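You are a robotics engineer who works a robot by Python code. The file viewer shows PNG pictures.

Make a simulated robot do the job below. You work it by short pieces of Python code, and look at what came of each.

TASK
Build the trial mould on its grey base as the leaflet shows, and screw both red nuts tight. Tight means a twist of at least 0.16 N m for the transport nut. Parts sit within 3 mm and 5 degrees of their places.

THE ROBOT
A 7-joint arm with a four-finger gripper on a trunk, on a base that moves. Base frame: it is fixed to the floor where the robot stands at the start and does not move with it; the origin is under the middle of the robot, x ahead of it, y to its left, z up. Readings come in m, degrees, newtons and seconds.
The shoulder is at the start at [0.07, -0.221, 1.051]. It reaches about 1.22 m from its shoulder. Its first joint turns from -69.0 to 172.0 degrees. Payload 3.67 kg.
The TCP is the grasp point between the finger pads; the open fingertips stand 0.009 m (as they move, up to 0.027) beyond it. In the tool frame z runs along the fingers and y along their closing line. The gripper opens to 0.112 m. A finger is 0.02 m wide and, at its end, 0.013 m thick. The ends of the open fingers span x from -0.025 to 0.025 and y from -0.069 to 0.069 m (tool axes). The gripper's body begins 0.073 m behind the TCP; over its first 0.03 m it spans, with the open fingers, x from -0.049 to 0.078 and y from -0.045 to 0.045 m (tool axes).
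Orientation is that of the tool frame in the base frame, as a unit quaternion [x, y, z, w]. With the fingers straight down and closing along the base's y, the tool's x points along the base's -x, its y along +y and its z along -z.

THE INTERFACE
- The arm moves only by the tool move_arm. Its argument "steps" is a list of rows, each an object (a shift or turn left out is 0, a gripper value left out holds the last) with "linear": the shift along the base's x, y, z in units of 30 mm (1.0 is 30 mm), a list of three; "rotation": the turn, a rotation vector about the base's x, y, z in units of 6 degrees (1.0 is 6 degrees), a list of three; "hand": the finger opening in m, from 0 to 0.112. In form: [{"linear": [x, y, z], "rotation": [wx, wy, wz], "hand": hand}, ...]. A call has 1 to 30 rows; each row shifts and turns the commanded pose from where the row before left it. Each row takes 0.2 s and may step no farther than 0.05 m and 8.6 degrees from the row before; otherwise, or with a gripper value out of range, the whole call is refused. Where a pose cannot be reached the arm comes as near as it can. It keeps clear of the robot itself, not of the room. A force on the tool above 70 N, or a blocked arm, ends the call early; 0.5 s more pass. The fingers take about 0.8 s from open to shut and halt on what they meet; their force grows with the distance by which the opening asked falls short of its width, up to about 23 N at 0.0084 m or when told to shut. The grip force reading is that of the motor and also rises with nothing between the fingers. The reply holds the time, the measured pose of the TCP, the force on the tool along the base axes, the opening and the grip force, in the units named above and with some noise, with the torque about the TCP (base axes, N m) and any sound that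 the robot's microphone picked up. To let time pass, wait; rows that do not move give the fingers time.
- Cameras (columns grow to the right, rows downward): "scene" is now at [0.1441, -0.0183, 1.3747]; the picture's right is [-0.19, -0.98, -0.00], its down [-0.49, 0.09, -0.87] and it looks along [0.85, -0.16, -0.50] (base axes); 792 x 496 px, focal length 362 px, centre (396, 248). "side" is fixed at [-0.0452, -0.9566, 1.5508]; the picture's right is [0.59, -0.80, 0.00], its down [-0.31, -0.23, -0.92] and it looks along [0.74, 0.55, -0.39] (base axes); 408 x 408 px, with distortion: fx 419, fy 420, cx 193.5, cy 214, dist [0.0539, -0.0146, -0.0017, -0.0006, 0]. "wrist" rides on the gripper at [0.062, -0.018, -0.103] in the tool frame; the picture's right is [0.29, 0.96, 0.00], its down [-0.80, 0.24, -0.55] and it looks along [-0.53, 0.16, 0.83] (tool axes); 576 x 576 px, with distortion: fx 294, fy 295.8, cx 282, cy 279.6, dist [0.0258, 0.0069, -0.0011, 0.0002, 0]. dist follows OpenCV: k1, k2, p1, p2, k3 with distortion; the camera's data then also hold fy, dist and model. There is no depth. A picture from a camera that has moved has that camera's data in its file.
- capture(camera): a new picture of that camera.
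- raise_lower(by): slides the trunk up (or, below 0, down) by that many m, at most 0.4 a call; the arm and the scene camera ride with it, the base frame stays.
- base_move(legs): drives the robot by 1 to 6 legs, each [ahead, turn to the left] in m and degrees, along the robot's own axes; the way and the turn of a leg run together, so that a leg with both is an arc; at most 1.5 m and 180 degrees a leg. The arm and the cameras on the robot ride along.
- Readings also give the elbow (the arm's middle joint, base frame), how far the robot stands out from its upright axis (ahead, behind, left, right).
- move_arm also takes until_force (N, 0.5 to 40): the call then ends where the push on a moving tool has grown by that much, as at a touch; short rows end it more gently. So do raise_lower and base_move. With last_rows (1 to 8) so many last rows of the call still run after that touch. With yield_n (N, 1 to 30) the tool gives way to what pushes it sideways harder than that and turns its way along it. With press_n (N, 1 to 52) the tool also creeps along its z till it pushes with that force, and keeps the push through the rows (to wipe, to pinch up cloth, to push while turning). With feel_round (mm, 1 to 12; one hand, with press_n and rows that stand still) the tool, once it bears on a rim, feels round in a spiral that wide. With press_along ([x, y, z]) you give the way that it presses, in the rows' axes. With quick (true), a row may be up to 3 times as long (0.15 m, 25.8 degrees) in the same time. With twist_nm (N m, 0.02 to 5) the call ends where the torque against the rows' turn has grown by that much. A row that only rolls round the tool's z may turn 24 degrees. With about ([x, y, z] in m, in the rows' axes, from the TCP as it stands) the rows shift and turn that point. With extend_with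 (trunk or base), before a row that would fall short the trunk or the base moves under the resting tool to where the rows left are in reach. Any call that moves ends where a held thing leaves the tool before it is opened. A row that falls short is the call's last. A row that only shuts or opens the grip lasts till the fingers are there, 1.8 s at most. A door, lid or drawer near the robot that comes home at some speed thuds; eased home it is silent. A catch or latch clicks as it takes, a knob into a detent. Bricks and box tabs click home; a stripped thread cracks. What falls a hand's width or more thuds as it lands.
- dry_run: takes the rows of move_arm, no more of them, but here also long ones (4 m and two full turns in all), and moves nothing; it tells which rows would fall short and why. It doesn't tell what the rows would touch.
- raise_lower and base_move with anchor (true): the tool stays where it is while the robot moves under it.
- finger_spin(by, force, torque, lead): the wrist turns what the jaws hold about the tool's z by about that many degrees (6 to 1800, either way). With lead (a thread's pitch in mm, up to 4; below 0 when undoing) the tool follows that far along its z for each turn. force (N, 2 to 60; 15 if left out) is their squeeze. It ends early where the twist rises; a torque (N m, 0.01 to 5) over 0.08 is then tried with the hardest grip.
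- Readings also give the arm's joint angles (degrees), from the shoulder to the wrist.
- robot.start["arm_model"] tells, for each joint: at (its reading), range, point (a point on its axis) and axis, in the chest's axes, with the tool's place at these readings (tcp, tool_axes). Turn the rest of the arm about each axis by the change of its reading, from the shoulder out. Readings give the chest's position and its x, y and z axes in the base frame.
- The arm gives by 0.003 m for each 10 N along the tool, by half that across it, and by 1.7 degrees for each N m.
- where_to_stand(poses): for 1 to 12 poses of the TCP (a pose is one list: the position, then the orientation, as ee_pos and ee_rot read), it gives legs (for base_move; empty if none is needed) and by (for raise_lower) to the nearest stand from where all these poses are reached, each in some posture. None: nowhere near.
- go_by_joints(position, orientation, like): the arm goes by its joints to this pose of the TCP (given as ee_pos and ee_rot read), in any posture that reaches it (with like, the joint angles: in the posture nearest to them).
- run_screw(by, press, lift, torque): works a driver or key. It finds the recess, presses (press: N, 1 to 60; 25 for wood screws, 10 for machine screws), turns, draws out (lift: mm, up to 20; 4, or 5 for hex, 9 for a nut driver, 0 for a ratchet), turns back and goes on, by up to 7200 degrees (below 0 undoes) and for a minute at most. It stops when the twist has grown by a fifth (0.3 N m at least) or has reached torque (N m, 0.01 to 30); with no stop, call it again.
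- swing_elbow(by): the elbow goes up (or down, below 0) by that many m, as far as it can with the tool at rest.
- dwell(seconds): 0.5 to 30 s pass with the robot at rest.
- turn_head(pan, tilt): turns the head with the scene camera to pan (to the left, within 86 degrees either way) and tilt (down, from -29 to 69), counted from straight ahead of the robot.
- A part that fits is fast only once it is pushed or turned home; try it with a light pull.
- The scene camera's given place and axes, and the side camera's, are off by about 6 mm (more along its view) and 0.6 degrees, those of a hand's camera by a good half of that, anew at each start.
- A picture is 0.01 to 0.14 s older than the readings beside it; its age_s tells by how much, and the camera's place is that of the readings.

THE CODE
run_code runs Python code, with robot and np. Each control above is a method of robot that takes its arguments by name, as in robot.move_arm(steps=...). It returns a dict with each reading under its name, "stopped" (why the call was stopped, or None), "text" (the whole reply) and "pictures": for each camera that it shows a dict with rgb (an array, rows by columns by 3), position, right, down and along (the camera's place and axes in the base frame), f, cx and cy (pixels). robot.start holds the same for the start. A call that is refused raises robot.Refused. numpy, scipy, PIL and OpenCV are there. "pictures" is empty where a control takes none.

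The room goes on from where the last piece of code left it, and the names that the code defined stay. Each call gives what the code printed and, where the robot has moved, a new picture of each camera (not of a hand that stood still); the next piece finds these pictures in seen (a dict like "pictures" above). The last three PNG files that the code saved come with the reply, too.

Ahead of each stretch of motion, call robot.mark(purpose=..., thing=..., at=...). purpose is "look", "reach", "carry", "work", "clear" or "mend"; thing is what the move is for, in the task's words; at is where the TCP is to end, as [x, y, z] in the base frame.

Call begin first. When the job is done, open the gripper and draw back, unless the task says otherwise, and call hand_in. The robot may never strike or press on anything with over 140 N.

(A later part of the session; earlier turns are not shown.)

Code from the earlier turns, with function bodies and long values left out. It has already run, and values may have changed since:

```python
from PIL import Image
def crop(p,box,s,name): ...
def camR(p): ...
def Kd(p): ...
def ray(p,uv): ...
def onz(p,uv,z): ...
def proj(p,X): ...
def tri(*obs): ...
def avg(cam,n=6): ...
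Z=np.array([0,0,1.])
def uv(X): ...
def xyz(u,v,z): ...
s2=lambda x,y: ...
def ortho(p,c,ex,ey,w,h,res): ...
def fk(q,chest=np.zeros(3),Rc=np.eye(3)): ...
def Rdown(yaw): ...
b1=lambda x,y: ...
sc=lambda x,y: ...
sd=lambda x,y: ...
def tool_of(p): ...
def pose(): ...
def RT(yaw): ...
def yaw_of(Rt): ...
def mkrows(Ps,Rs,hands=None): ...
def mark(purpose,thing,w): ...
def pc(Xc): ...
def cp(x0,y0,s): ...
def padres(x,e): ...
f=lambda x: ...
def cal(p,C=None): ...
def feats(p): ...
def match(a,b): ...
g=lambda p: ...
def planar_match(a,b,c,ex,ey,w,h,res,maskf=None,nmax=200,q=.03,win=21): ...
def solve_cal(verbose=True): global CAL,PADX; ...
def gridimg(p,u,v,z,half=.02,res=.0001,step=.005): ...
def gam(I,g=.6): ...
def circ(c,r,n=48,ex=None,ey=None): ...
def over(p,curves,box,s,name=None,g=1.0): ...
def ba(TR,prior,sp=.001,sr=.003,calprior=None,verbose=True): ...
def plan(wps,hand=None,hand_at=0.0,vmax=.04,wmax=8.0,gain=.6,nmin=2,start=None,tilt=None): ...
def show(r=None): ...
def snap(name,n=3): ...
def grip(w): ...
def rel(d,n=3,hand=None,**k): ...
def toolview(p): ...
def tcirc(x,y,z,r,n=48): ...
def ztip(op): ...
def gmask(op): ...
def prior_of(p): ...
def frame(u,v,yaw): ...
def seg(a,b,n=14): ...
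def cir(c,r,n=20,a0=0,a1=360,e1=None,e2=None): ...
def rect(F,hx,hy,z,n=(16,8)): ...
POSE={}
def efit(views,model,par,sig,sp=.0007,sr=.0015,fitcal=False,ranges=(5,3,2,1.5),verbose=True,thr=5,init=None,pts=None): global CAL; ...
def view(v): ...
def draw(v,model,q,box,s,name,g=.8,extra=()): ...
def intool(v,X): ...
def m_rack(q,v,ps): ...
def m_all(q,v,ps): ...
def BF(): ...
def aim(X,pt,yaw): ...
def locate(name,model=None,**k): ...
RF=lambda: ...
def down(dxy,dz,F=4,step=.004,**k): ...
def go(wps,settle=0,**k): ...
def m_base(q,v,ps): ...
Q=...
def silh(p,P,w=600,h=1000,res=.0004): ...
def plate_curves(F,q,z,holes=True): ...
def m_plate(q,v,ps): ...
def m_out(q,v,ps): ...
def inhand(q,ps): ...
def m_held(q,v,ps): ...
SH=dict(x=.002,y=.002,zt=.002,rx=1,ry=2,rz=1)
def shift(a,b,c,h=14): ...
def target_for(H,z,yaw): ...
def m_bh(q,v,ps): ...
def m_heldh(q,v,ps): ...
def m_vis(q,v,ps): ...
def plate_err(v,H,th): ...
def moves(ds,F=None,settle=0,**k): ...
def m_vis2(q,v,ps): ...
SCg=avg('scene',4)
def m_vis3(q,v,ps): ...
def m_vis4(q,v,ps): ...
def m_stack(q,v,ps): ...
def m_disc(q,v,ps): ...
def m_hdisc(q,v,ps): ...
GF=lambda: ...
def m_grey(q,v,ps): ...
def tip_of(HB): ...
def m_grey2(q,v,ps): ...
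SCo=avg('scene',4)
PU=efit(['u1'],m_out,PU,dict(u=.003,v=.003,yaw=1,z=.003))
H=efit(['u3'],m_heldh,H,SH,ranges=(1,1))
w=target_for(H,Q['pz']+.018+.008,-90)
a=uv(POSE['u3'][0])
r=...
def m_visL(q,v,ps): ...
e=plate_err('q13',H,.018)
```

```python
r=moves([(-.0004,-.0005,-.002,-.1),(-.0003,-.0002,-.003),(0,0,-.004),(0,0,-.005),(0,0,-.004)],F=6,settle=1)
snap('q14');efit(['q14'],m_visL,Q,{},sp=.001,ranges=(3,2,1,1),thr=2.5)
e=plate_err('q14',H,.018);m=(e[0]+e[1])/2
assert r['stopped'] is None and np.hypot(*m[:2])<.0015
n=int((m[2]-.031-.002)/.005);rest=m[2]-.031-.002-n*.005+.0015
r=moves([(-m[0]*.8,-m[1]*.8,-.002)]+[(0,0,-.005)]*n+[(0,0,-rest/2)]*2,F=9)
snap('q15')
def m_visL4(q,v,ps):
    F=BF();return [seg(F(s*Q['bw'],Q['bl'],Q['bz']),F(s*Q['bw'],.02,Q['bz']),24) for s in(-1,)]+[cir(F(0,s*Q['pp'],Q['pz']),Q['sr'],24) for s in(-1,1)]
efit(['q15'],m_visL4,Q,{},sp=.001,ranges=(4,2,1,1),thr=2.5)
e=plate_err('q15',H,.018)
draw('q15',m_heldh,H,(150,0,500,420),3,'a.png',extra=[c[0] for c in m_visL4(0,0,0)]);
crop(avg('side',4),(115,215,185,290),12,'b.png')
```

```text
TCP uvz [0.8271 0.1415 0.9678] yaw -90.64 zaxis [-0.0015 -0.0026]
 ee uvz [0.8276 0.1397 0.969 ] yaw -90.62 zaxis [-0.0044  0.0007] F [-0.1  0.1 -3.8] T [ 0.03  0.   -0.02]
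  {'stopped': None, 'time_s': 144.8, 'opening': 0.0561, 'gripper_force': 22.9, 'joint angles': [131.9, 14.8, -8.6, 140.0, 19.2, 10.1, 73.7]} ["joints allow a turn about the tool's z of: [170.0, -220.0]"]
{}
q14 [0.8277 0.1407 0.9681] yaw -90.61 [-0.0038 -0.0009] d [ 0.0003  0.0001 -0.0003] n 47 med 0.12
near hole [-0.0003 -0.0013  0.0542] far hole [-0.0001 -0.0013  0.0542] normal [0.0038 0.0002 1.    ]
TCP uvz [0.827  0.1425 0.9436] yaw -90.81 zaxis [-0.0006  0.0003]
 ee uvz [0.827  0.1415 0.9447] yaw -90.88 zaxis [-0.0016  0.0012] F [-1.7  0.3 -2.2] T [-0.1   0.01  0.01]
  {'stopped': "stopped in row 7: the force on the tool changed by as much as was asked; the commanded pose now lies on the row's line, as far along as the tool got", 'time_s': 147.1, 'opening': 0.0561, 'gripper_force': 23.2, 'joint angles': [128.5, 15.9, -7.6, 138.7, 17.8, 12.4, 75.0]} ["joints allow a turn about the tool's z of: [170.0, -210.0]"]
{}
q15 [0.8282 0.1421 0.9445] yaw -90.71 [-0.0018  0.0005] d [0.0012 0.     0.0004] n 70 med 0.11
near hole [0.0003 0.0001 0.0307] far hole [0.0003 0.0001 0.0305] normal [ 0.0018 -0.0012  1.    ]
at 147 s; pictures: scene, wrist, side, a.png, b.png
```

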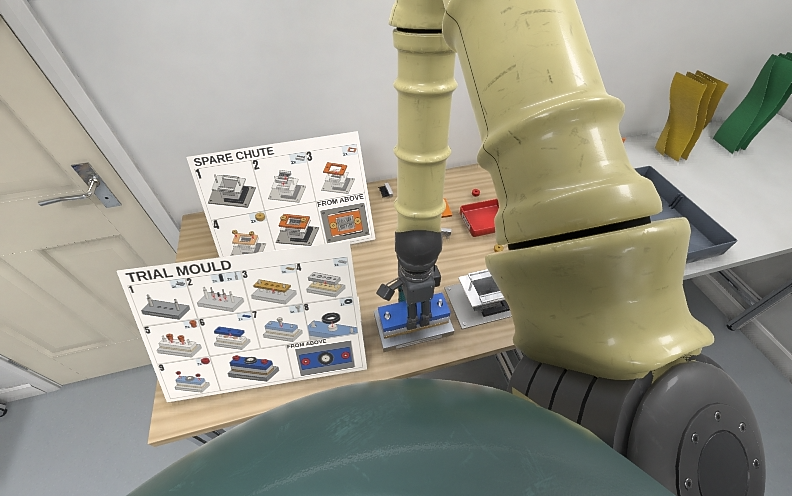

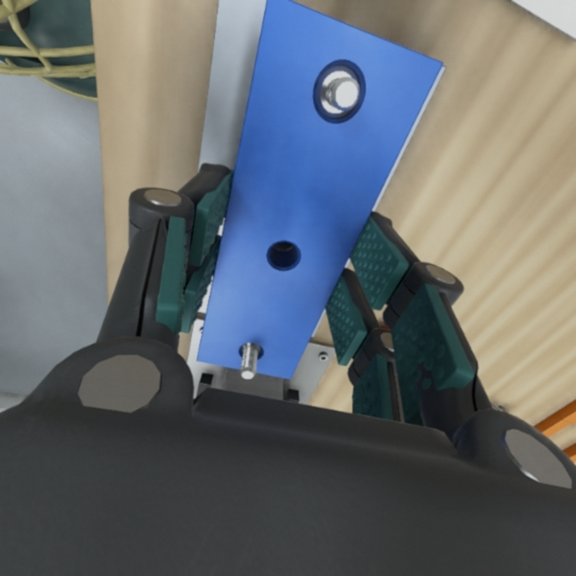

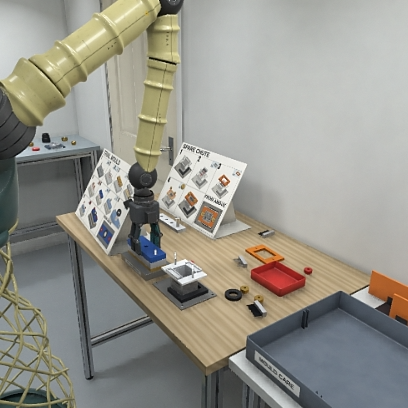

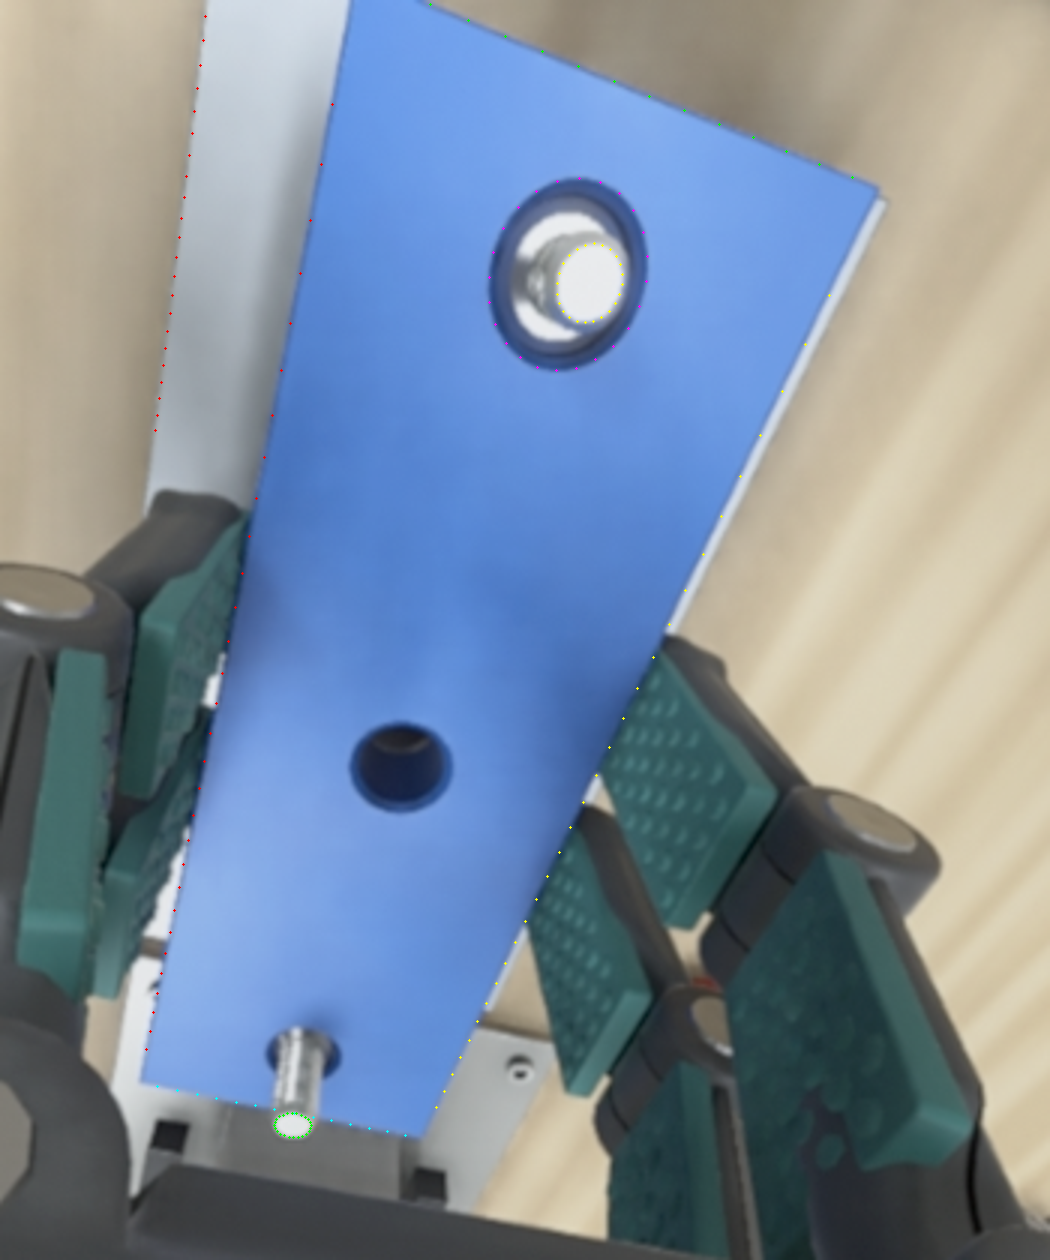

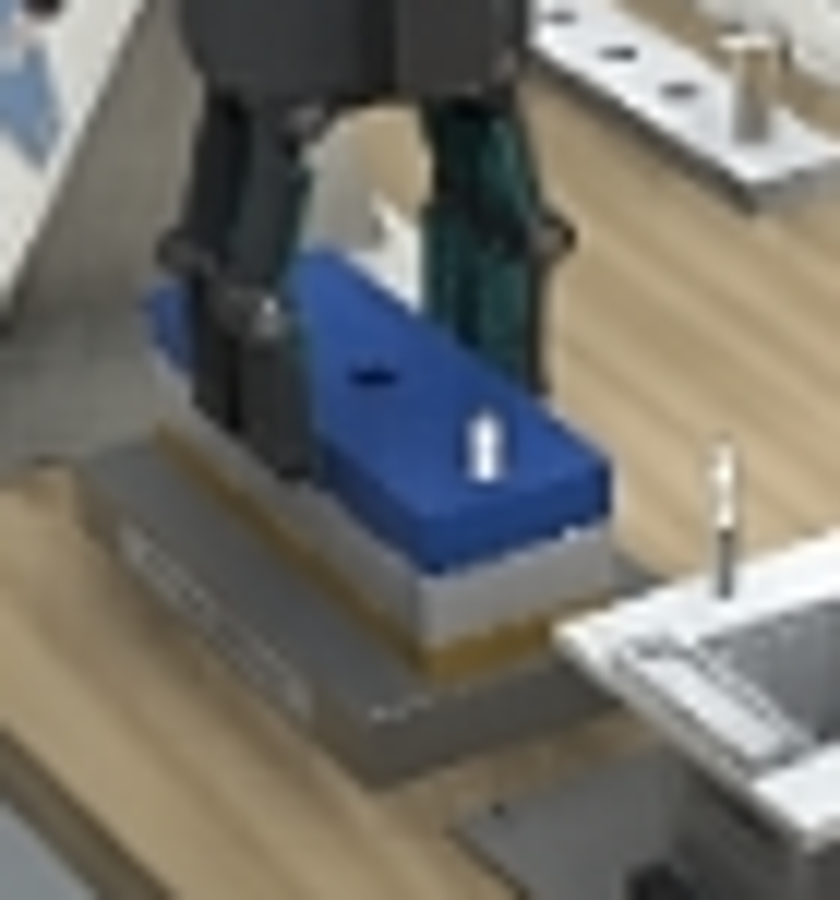

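```python
def m_sp(q,v,ps):
    c=xyz(q['u'],q['v'],q['z']);return [cir(c,q['ri'],20),cir(c,q['ro'],32)]
SPR=efit(['r3','r5','r6','r7','r8'],m_sp,dict(u=1.0643,v=.3157,z=.9125,ri=.006,ro=.011),dict(u=.002,v=.002,z=.003,ri=.001,ro=.001),sp=.0005,sr=.001,ranges=(3,2,1.5),verbose=True)
c=xyz(SPR['u'],SPR['v'],SPR['z'])
draw('r3',m_sp,SPR,(0,100,130,230),7,'b.png',extra=[circ(c-Z*.001,.012),circ(c-Z*.01,.012),circ(c*[1,1,0]+Z*Q['rz'],.0075)])
mark('clear','blue plate',(.828,.141,.99))
r=grip(.066);snap('q16');a=uv(POSE['q15'][0])
mark('reach','sprue bush',(SPR['u'],SPR['v'],SPR['z']+.019))
r=go([(a[0],a[1],.975,-90.7),(a[0]+.035,a[1]-.006,1.005,-88),(.98,.14,1.01,-55),(1.055,.24,.995,-15),(SPR['u'],SPR['v']-.005,.97,-1),(SPR['u'],SPR['v'],.95,0)],start=POSE['q15'],hand=.036,hand_at=.3,settle=1)
P,Rt=locate('r11')
SP2=efit(['r11'],m_sp,SPR,dict(u=.002,v=.002,z=.0005),ranges=(3,2,1));print(intool('r11',xyz(SP2['u'],SP2['v'],SP2['z'])))
draw('r11',m_sp,SP2,(220,160,360,300),6,'a.png');
```

```text
{'u': (1.06474, 0.00036), 'v': (0.31574, 0.00035), 'z': (0.91021, 0.00089), 'ri': (0.00703, 5e-05), 'ro': (0.01194, 8e-05)}
r3 [1.0804 0.4003 0.9014] yaw 0.04 [-0.0004 -0.0046] d [-0.0009 -0.0007  0.0003] n 33 med 0.10
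r5 [1.0807 0.3996 0.9605] yaw -0.01 [-0.002  -0.0059] d [-0.0001  0.0003  0.    ] n 49 med 0.09
r6 [1.0804 0.3595 0.9483] yaw -0.12 [0.0016 0.0032] d [0.0005 0.0001 0.0001] n 39 med 0.10
r7 [1.0803 0.3591 0.9195] yaw -0.07 [-0.0019  0.0049] d [ 0.0003 -0.0002 -0.0005] n 38 med 0.07
r8 [1.0798 0.3603 0.9798] yaw -0.10 [0.0012 0.0037] d [0.0002 0.0005 0.0001] n 48 med 0.10
TCP uvz [0.8278 0.1423 0.9442] yaw -90.77 zaxis [-0.0003  0.0012]
 ee uvz [0.8288 0.143  0.9443] yaw -90.88 zaxis [-0.0016  0.0012] F [ 0.2  0.3 -1.5] T [ 0.02 -0.   -0.01]
  {'stopped': None, 'time_s': 147.7, 'opening': 0.066, 'gripper_force': 0.1, 'joint angles': [128.4, 15.9, -7.5, 138.6, 17.8, 12.3, 75.0]} ['mean force: [-0.33, 0.32, -0.67]', "joints allow a turn about the tool's z of: [170.0, -210.0]"]
TCP uvz [1.0642 0.3177 0.9502] yaw -0.44 zaxis [-0.0016  0.0041]
 ee uvz [1.065  0.3154 0.9497] yaw -0.50 zaxis [-0.0026  0.0036] F [ 0.2 -0.7  0.6] T [ 0.01 -0.04 -0.02]
  {'stopped': None, 'time_s': 151.4, 'opening': 0.0359, 'gripper_force': 0.0, 'joint angles': [123.1, 5.5, 3.5, 104.7, -17.5, -19.4, 33.2]} ["joints allow a turn about the tool's z of: [180.0, -240.0]"]
{}
r11 [1.0658 0.3171 0.9495] yaw -0.46 [-0.0018  0.0037] d [ 0.0012  0.0005 -0.0004] n 44 med 0.04
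{'u': (1.06379, 0.00068), 'v': (0.31567, 0.00067), 'z': (0.91017, 0.00043)}
r11 [1.0647 0.3166 0.95  ] yaw -0.47 [-0.0022  0.0039] d [0.0001 0.     0.0001] n 38 med 0.15
[ 0.0008 -0.0011  0.0398]
at 151 s; pictures: scene, wrist, side, b.png, a.png
```

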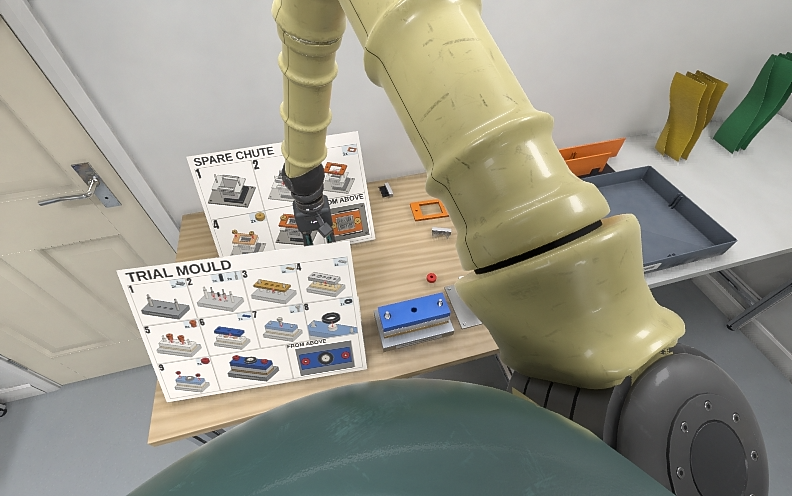

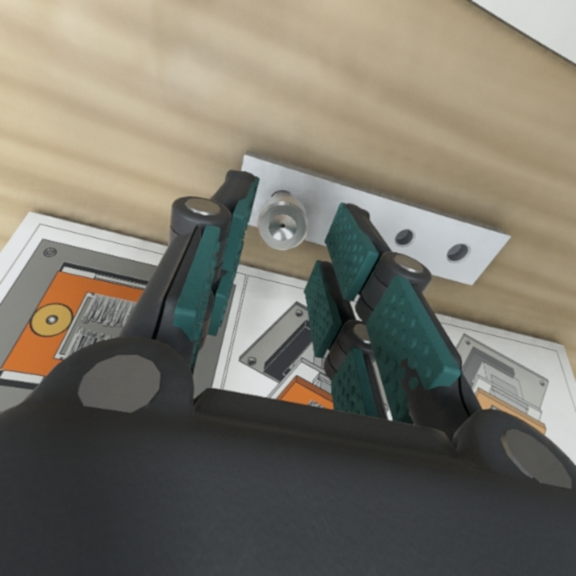

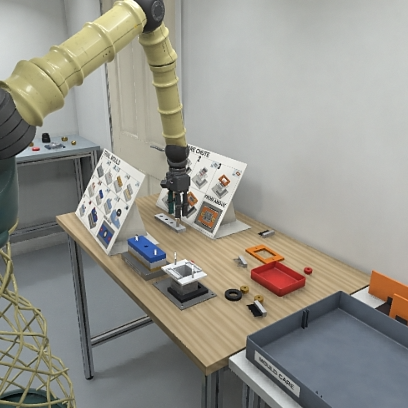

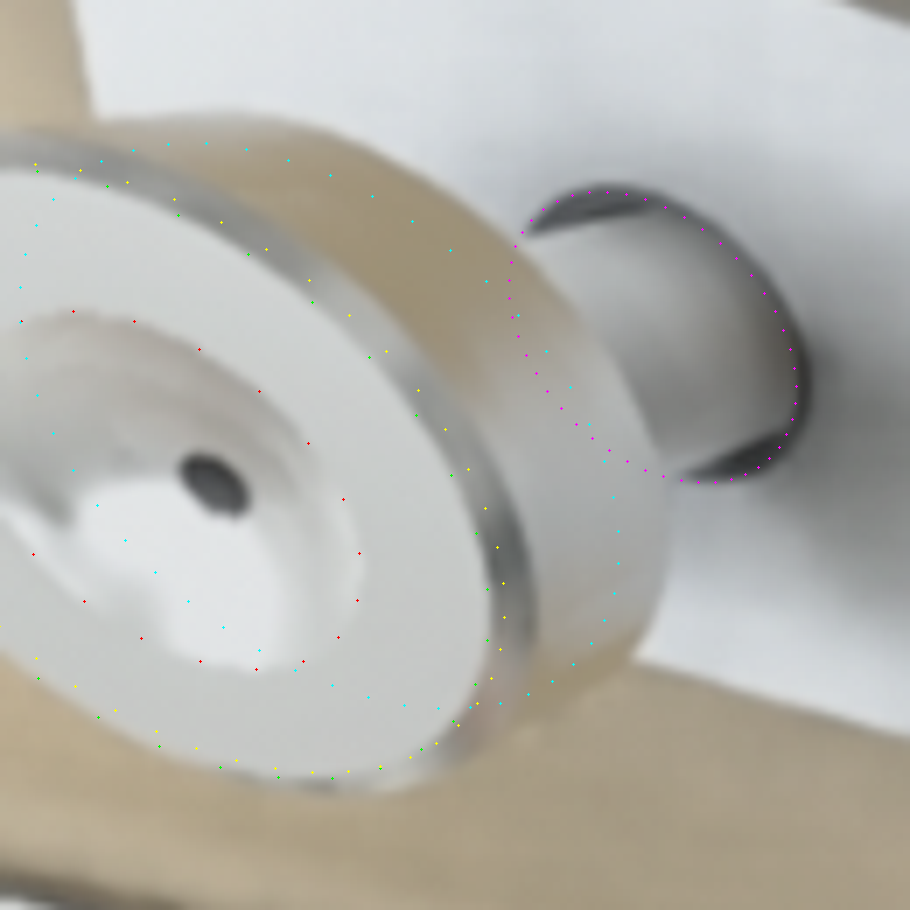

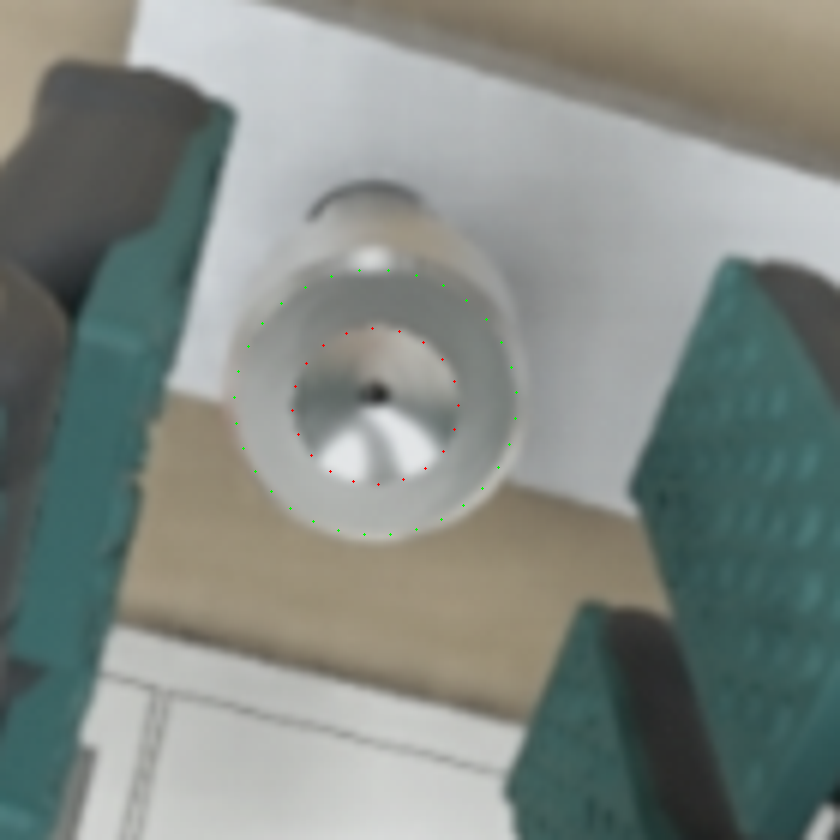

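```python
r=rel((-.0009,-.0009,-.0206),3)
r=grip(0.0);P,Rt=locate('r12')
top=intool('r12',xyz(SPR['u'],SPR['v'],SPR['z']));bot=intool('r12',xyz(SPR['u'],SPR['v'],.8625));print(top,bot)
HS=efit(['r12'],m_hdisc,dict(x=top[0],y=0,zt=top[2],rx=0,ry=np.degrees((bot[0]-top[0])/.0477),ri=SPR['ri'],ro=SPR['ro'],rb=None,h=.0477),dict(x=.0005,y=.001,zt=.0007),ranges=(3,2,1))
assert .021<r['opening']<.026
BZ=.9311;BM=BF()(0,0,BZ)
w=aim(BM+Z*.009,tip_of(HS),0);a=uv(P)
mark('carry','sprue bush',(w[0],w[1],.96))
r=go([(a[0],a[1],.96,-.4),(a[0]-.002,a[1]-.03,1.0,0),(1.03,.19,1.025,0),(.94,w[1]+.003,1.03,0),(w[0]+.012,w[1],1.02,0),w],start=(P,Rt),settle=3)
snap('q17')
def m_blue(q,v,ps):
    F=frame(q['u'],q['v'],q['yaw']);B=BF()
    return rect(F,q['w'],q['l'],q['z'],(24,10))+[cir(B(0,s*Q['pp'],Q['pz']),Q['sr'],20) for s in(-1,1)]+[seg(B(-Q['bw'],-Q['bl'],Q['bz']),B(-Q['bw'],Q['bl'],Q['bz']),24)]
UB=efit(['q17'],m_blue,dict(u=Q['bu'],v=Q['bv'],yaw=Q['byaw'],z=BZ,w=.02766,l=.0776),dict(u=.0007,v=.0007,yaw=.4,z=.001),sp=.001,ranges=(4,2,1,1))
UF=lambda:frame(UB['u'],UB['v'],UB['yaw']);BM=UF()(0,0,UB['z'])
P,Rt=POSE['q17'];print('err',uv(P+Rt@tip_of(HS)-BM))
draw('q17',m_blue,UB,(110,60,470,300),4,'a.png',extra=[circ(BM,.0075),circ(P+Rt@tip_of(HS),.0055)]+[c[0] for c in m_hdisc(HS,0,POSE['q17'])]);
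```

```text
TCP uvz [1.0636 0.3159 0.9299] yaw -0.48 zaxis [-0.0003  0.0067]
 ee uvz [1.0626 0.3152 0.9299] yaw -0.50 zaxis [-0.0026  0.0036] F [-0.9 -0.4 -0.4] T [ 0.   -0.03 -0.01]
  {'stopped': None, 'time_s': 152.5, 'opening': 0.0359, 'gripper_force': 0.0, 'joint angles': [121.1, 5.2, 3.3, 104.1, -17.4, -17.9, 33.1]} ["joints allow a turn about the tool's z of: [190.0, -250.0]"]
TCP uvz [1.0625 0.315  0.929 ] yaw 0.04 zaxis [-0.0016  0.0053]
 ee uvz [1.0628 0.3148 0.9295] yaw -0.03 zaxis [-0.0046  0.0033] F [ 0.2 -0.2 -0.3] T [-0.04  0.01  0.01]
  {'stopped': None, 'time_s': 153.0, 'opening': 0.0238, 'gripper_force': 22.4, 'joint angles': [121.1, 5.3, 3.3, 104.0, -17.7, -17.9, 32.8]} ['mean force: [0.01, -0.02, 0.5]', "joints allow a turn about the tool's z of: [190.0, -250.0]"]
{}
r12 [1.0637 0.3147 0.9292] yaw 0.03 [-0.0028  0.004 ] d [ 0.001  -0.0002 -0.0001] n 35 med 0.07
[-0.0011  0.001   0.019 ] [-0.0013  0.0008  0.0667]
{'x': (-0.00091, 0.00016), 'y': (5e-05, 7e-05), 'zt': (0.01894, 0.00035)}
r12 [1.0627 0.3149 0.9292] yaw 0.01 [-0.0031  0.0043] d [-0.  0.  0.] n 35 med 0.11
TCP uvz [0.8274 0.1421 1.0067] yaw -0.56 zaxis [-0.     -0.0008]
 ee uvz [0.8276 0.1409 1.007 ] yaw -0.50 zaxis [ 0.0003 -0.002 ] F [-0.2 -0.6 -1.1] T [0.03 0.02 0.02]
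  {'stopped': None, 'time_s': 156.3, 'opening': 0.0238, 'gripper_force': 23.2, 'joint angles': [136.5, 8.1, -12.1, 142.1, -22.0, 6.6, 26.8]} ['mean force: [0.19, 0.35, -0.83]', "joints allow a turn about the tool's z of: [260.0, -150.0]"]
{'u': (0.82828, 0.0001), 'v': (0.14139, 0.00013), 'yaw': (-0.86159, 0.07261), 'z': (0.93139, 0.00035)}
q17 [0.827  0.142  1.0069] yaw -0.54 [-0.0006 -0.0012] d [-0.0005  0.0005  0.    ] n 80 med 0.10
err [-0.0002  0.0006  0.0088]
at 156 s; pictures: scene, wrist, side, a.png
```

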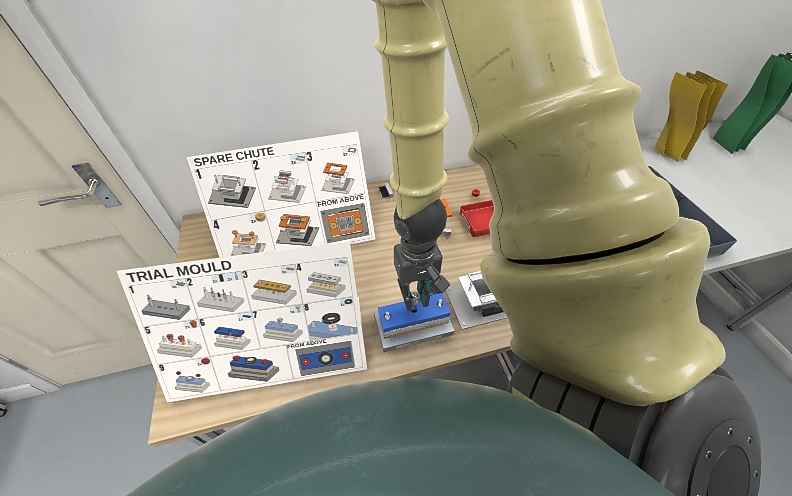

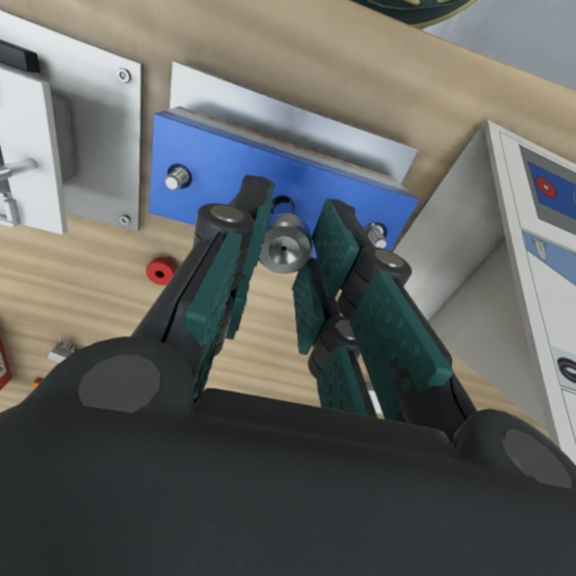

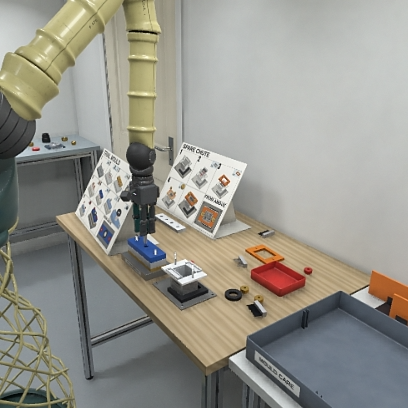

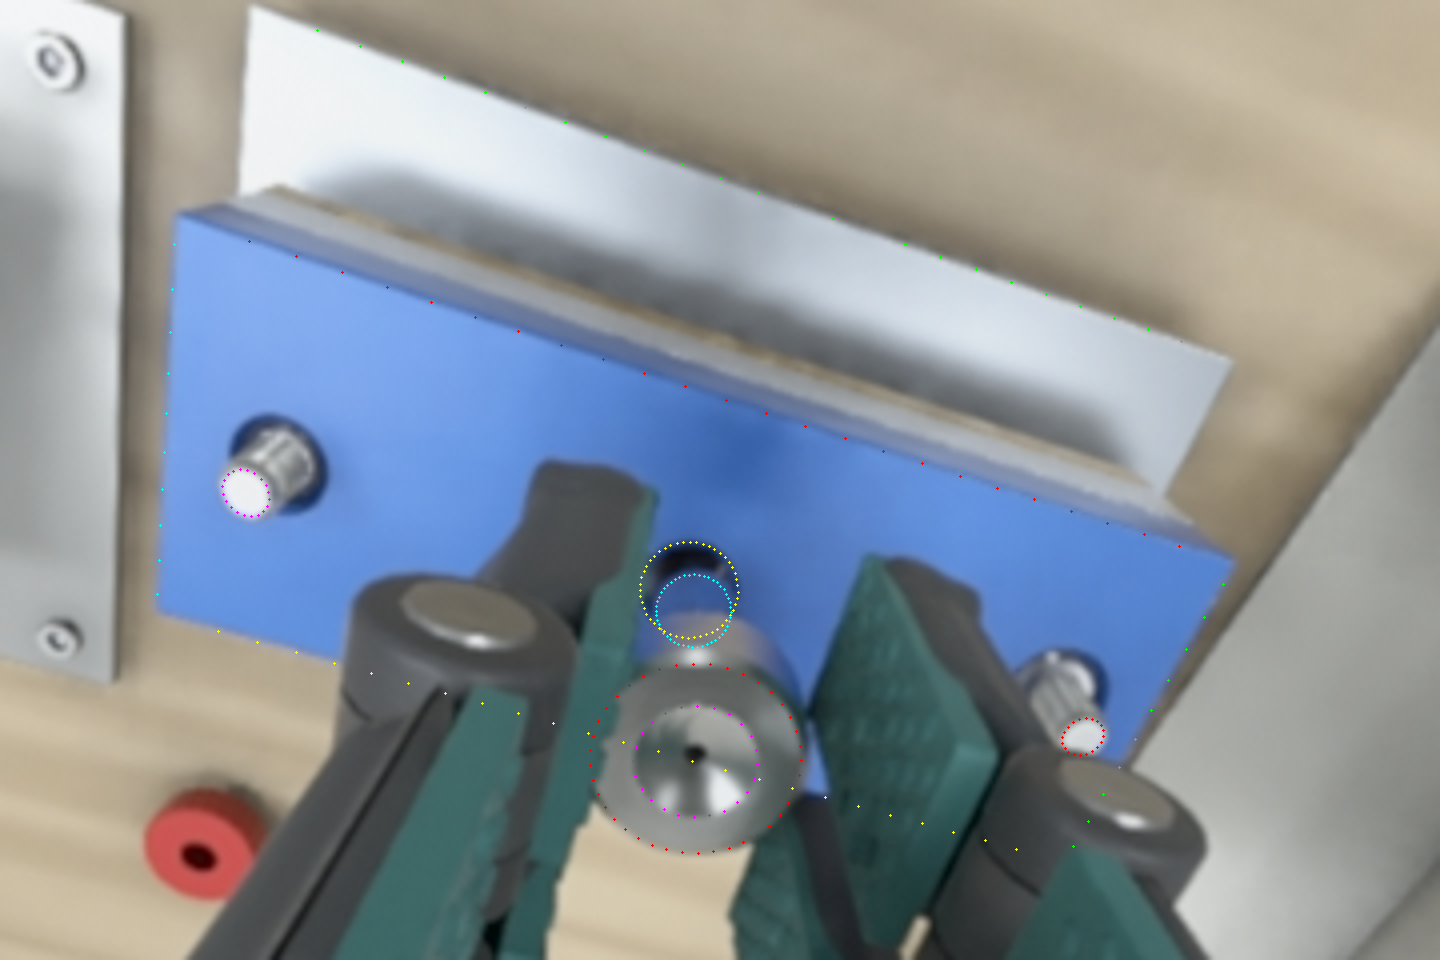

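```python
r=down((.0001,-.0005),.0088+.039,F=7,step=.0045)
snap('q18');efit(['q18'],m_blue,UB,{},sp=.001,ranges=(4,2,1,1));P,Rt=POSE['q18'];print('err',uv(P+Rt@tip_of(HS)-BM),'head top',uv(P+Rt@np.array([HS['x'],HS['y'],HS['zt']])))
draw('q18',m_blue,UB,(80,60,500,330),3,'a.png',extra=[c[0] for c in m_hdisc(HS,0,POSE['q18'])])
Image.fromarray(np.hstack([gridimg(p,.94,-.1,.879,half=.18,res=.0005,step=.02) for p in (SCg,SCo)])).save('b.png')
```

```text
TCP uvz [0.8272 0.1419 0.9765] yaw -0.43 zaxis [ 0.0026 -0.0002]
 ee uvz [0.8262 0.14   0.9762] yaw -0.50 zaxis [ 0.0023 -0.0017] F [-0.3 -0.2  0.1] T [-0.02  0.    0.  ]
  {'stopped': "stopped in row 9: the force on the tool changed by as much as was asked; the commanded pose now lies on the row's line, as far along as the tool got", 'time_s': 158.6, 'opening': 0.0238, 'gripper_force': 23.2, 'joint angles': [131.7, 7.7, -11.8, 140.7, -21.2, 10.1, 26.6]} ["joints allow a turn about the tool's z of: [260.0, -140.0]"]
{}
q18 [0.8267 0.1417 0.9766] yaw -0.51 [ 0.0027 -0.0017] d [0.     0.0007 0.0002] n 65 med 0.13
err [-0.0004  0.0002 -0.0215] head top [0.8277 0.1417 0.9576]
at 159 s; pictures: scene, wrist, side, a.png, b.png
```

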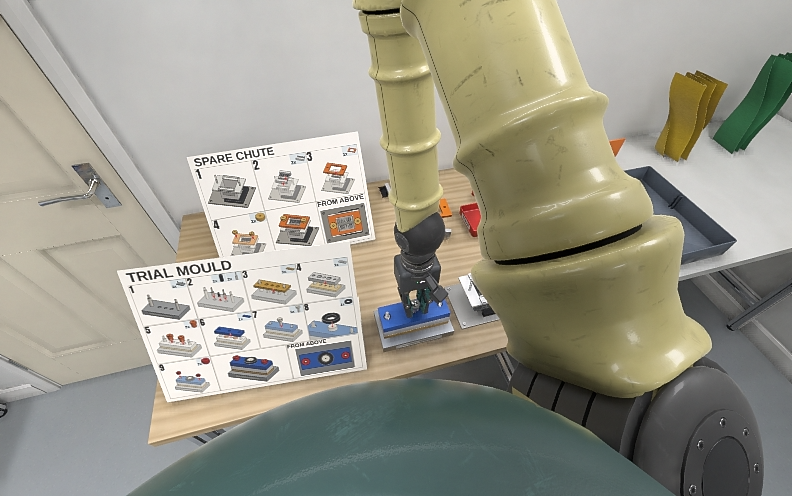

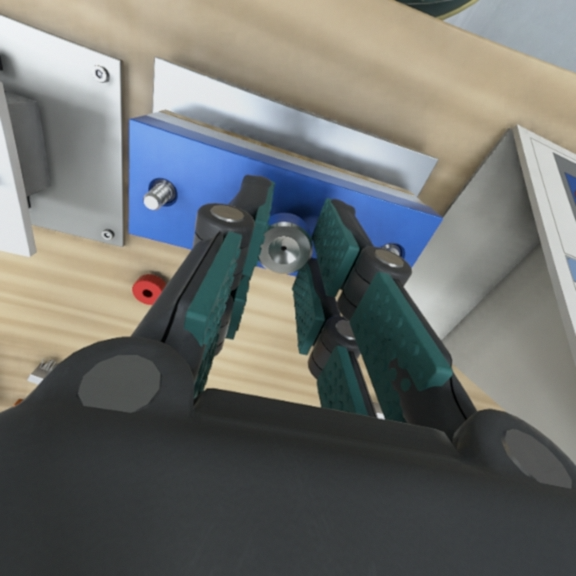

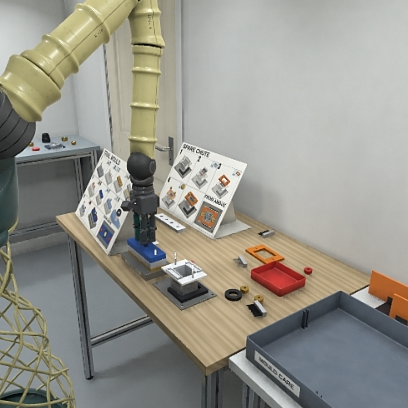

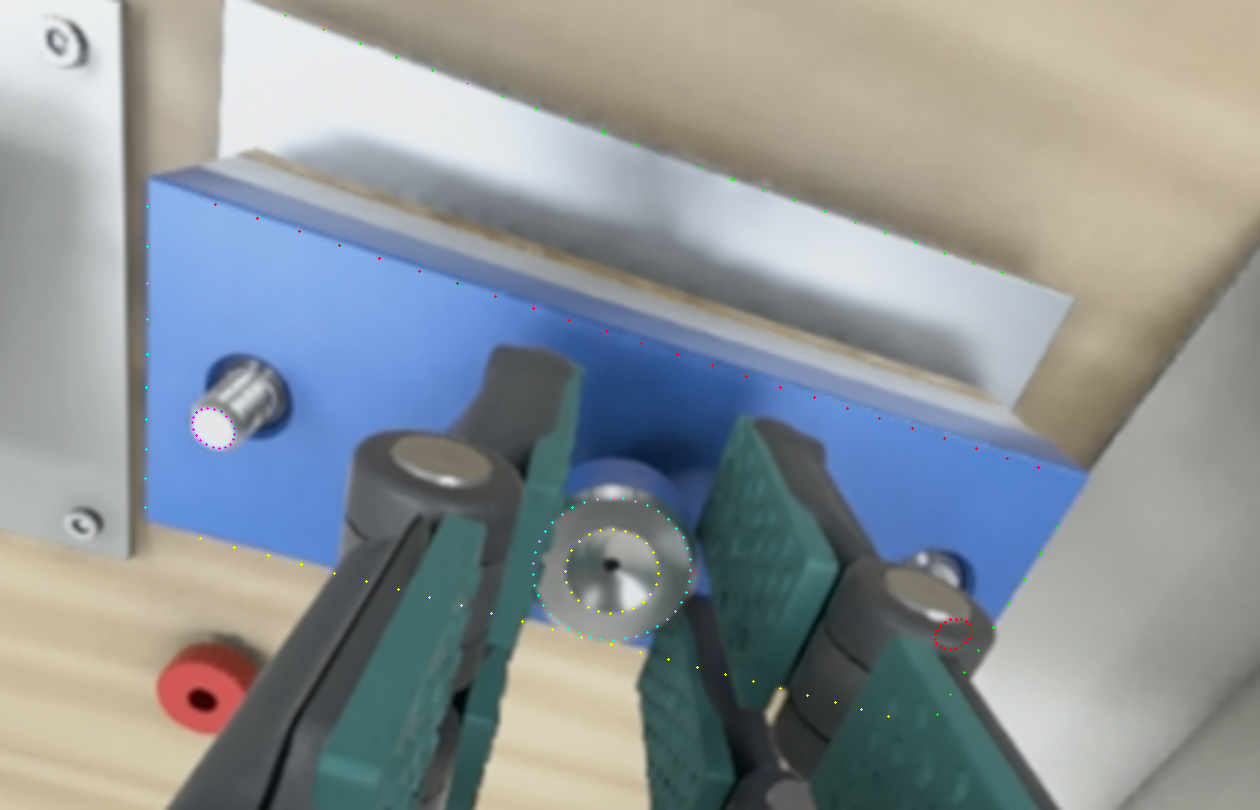

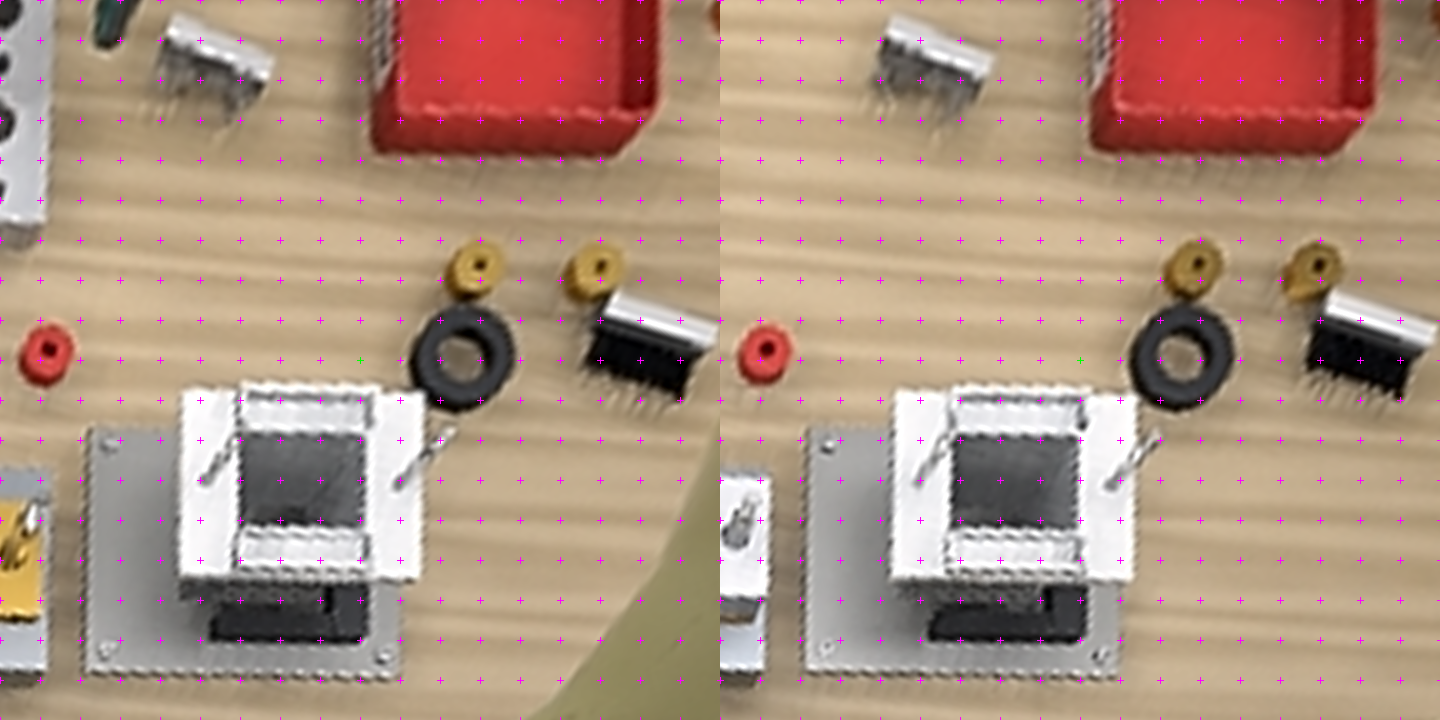

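```python
r=moves([(0,-.0003,-.0005),(0,0,-.002),(0,0,-.003),(0,0,-.003),(0,0,-.003),(0,0,-.003),(0,0,-.003)],F=10)
snap('q19');efit(['q19'],m_blue,UB,{},sp=.001,ranges=(4,2,1,1));P,Rt=POSE['q19'];print('err',uv(P+Rt@tip_of(HS)-BM),'head top',uv(P+Rt@np.array([HS['x'],HS['y'],HS['zt']])))
draw('q19',m_blue,UB,(80,60,500,330),3,'a.png',extra=[c[0] for c in m_hdisc(HS,0,POSE['q19'])]);
```

```text
TCP uvz [0.8269 0.1398 0.9606] yaw -0.54 zaxis [0.0011 0.0004]
 ee uvz [0.8268 0.1398 0.9603] yaw -0.50 zaxis [ 0.0003 -0.002 ] F [ 0.3 -0.3 -1.4] T [0. 0. 0.]
  {'stopped': "stopped in row 7: the force on the tool changed by as much as was asked; the commanded pose now lies on the row's line, as far along as the tool got", 'time_s': 160.7, 'opening': 0.0238, 'gripper_force': 22.7, 'joint angles': [129.3, 7.7, -11.6, 139.8, -20.9, 11.4, 26.4]} ["joints allow a turn about the tool's z of: [260.0, -130.0]"]
{}
q19 [0.8273 0.1413 0.9611] yaw -0.55 [ 0.0008 -0.002 ] d [0.0005 0.0015 0.0007] n 54 med 0.17
err [ 0.0001 -0.0002 -0.0369] head top [0.8282 0.1413 0.9422]
at 161 s; pictures: scene, wrist, side, a.png
```

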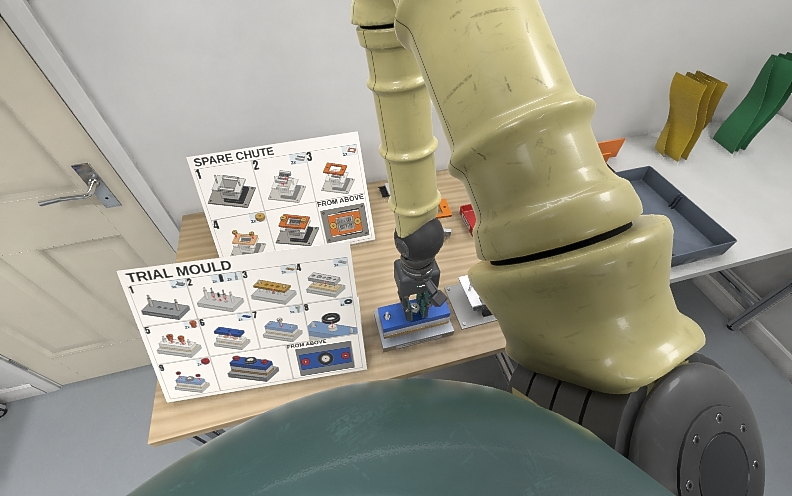

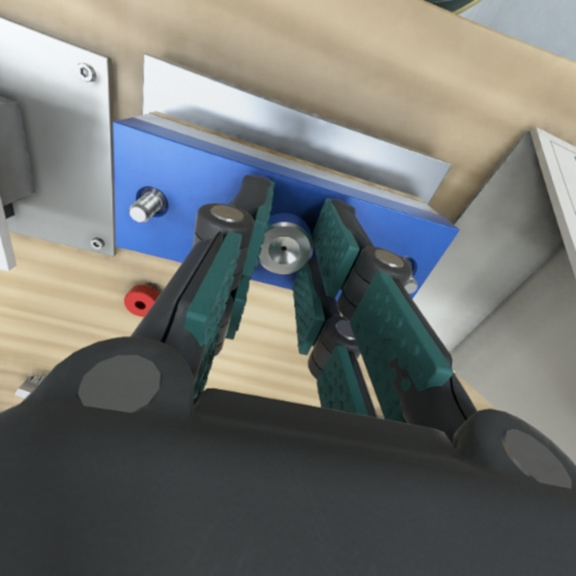

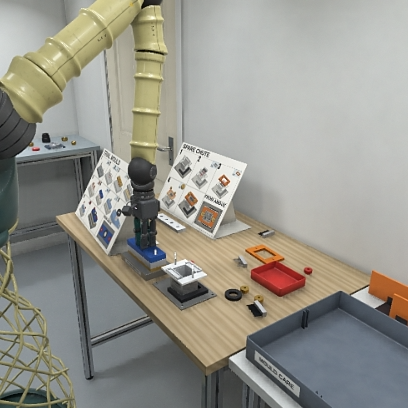

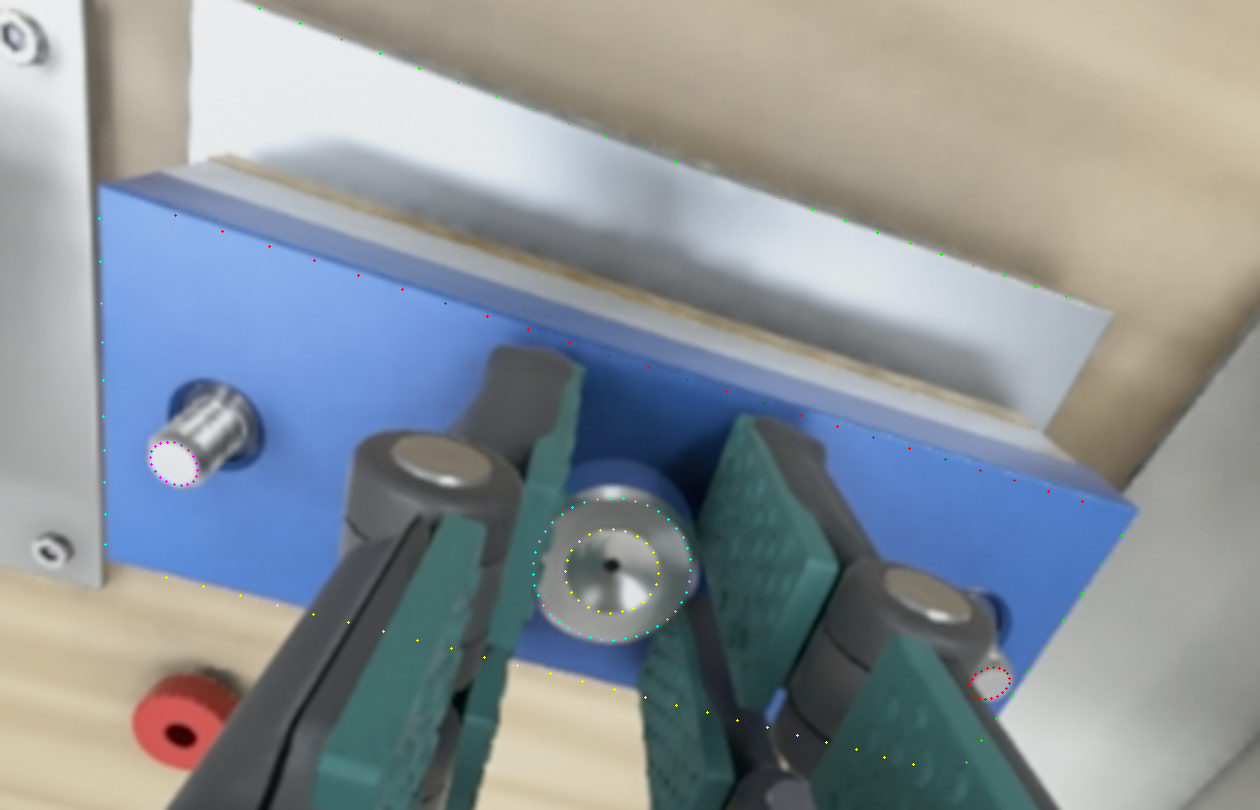

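```python
mark('clear','sprue bush',(.828,.141,1.0))
r=grip(.036);a=uv(POSE['q19'][0])
mark('reach','black ring',(.940,-.154,.888))
r=go([(a[0],a[1],.985,-.5),(.865,.115,1.012,0),(.94,-.05,1.012,0),(.942,-.148,.97,0),(.942,-.154,.93,0)],start=POSE['q19'],hand=.062,hand_at=.3,settle=2)
snap('k1')
Image.fromarray(gridimg(view('k1'),.94,-.154,.869,half=.07,res=.00014,step=.01)).save('a.png')
crop(avg('side',4),(115,235,260,315),8,'b.png')
```

```text
TCP uvz [0.827  0.1426 0.9602] yaw -0.46 zaxis [ 0.0013 -0.0004]
 ee uvz [0.8255 0.1411 0.9609] yaw -0.50 zaxis [ 0.0003 -0.002 ] F [0.1 0.1 0.2] T [-0.01 -0.03  0.01]
  {'stopped': None, 'time_s': 161.2, 'opening': 0.0356, 'gripper_force': 0.0, 'joint angles': [129.3, 7.7, -11.6, 139.8, -20.9, 11.5, 26.5]} ['mean force: [-0.33, 0.2, -0.25]', "joints allow a turn about the tool's z of: [260.0, -130.0]"]
TCP uvz [ 0.9417 -0.1544  0.9312] yaw 0.04 zaxis [ 0.0019 -0.0006]
 ee uvz [ 0.9416 -0.1566  0.9305] yaw -0.14 zaxis [0. 0.] F [-0.1 -0.4  0.9] T [ 0.02  0.02 -0.04]
  {'stopped': None, 'time_s': 164.4, 'opening': 0.0615, 'gripper_force': 0.0, 'joint angles': [138.9, 42.8, -30.3, 115.5, -37.9, -10.5, 5.7]} ['mean force: [-0.09, 0.31, -0.32]', "joints allow a turn about the tool's z of: [270.0, -210.0]"]
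at 164 s; pictures: scene, wrist, side, a.png, b.png
```

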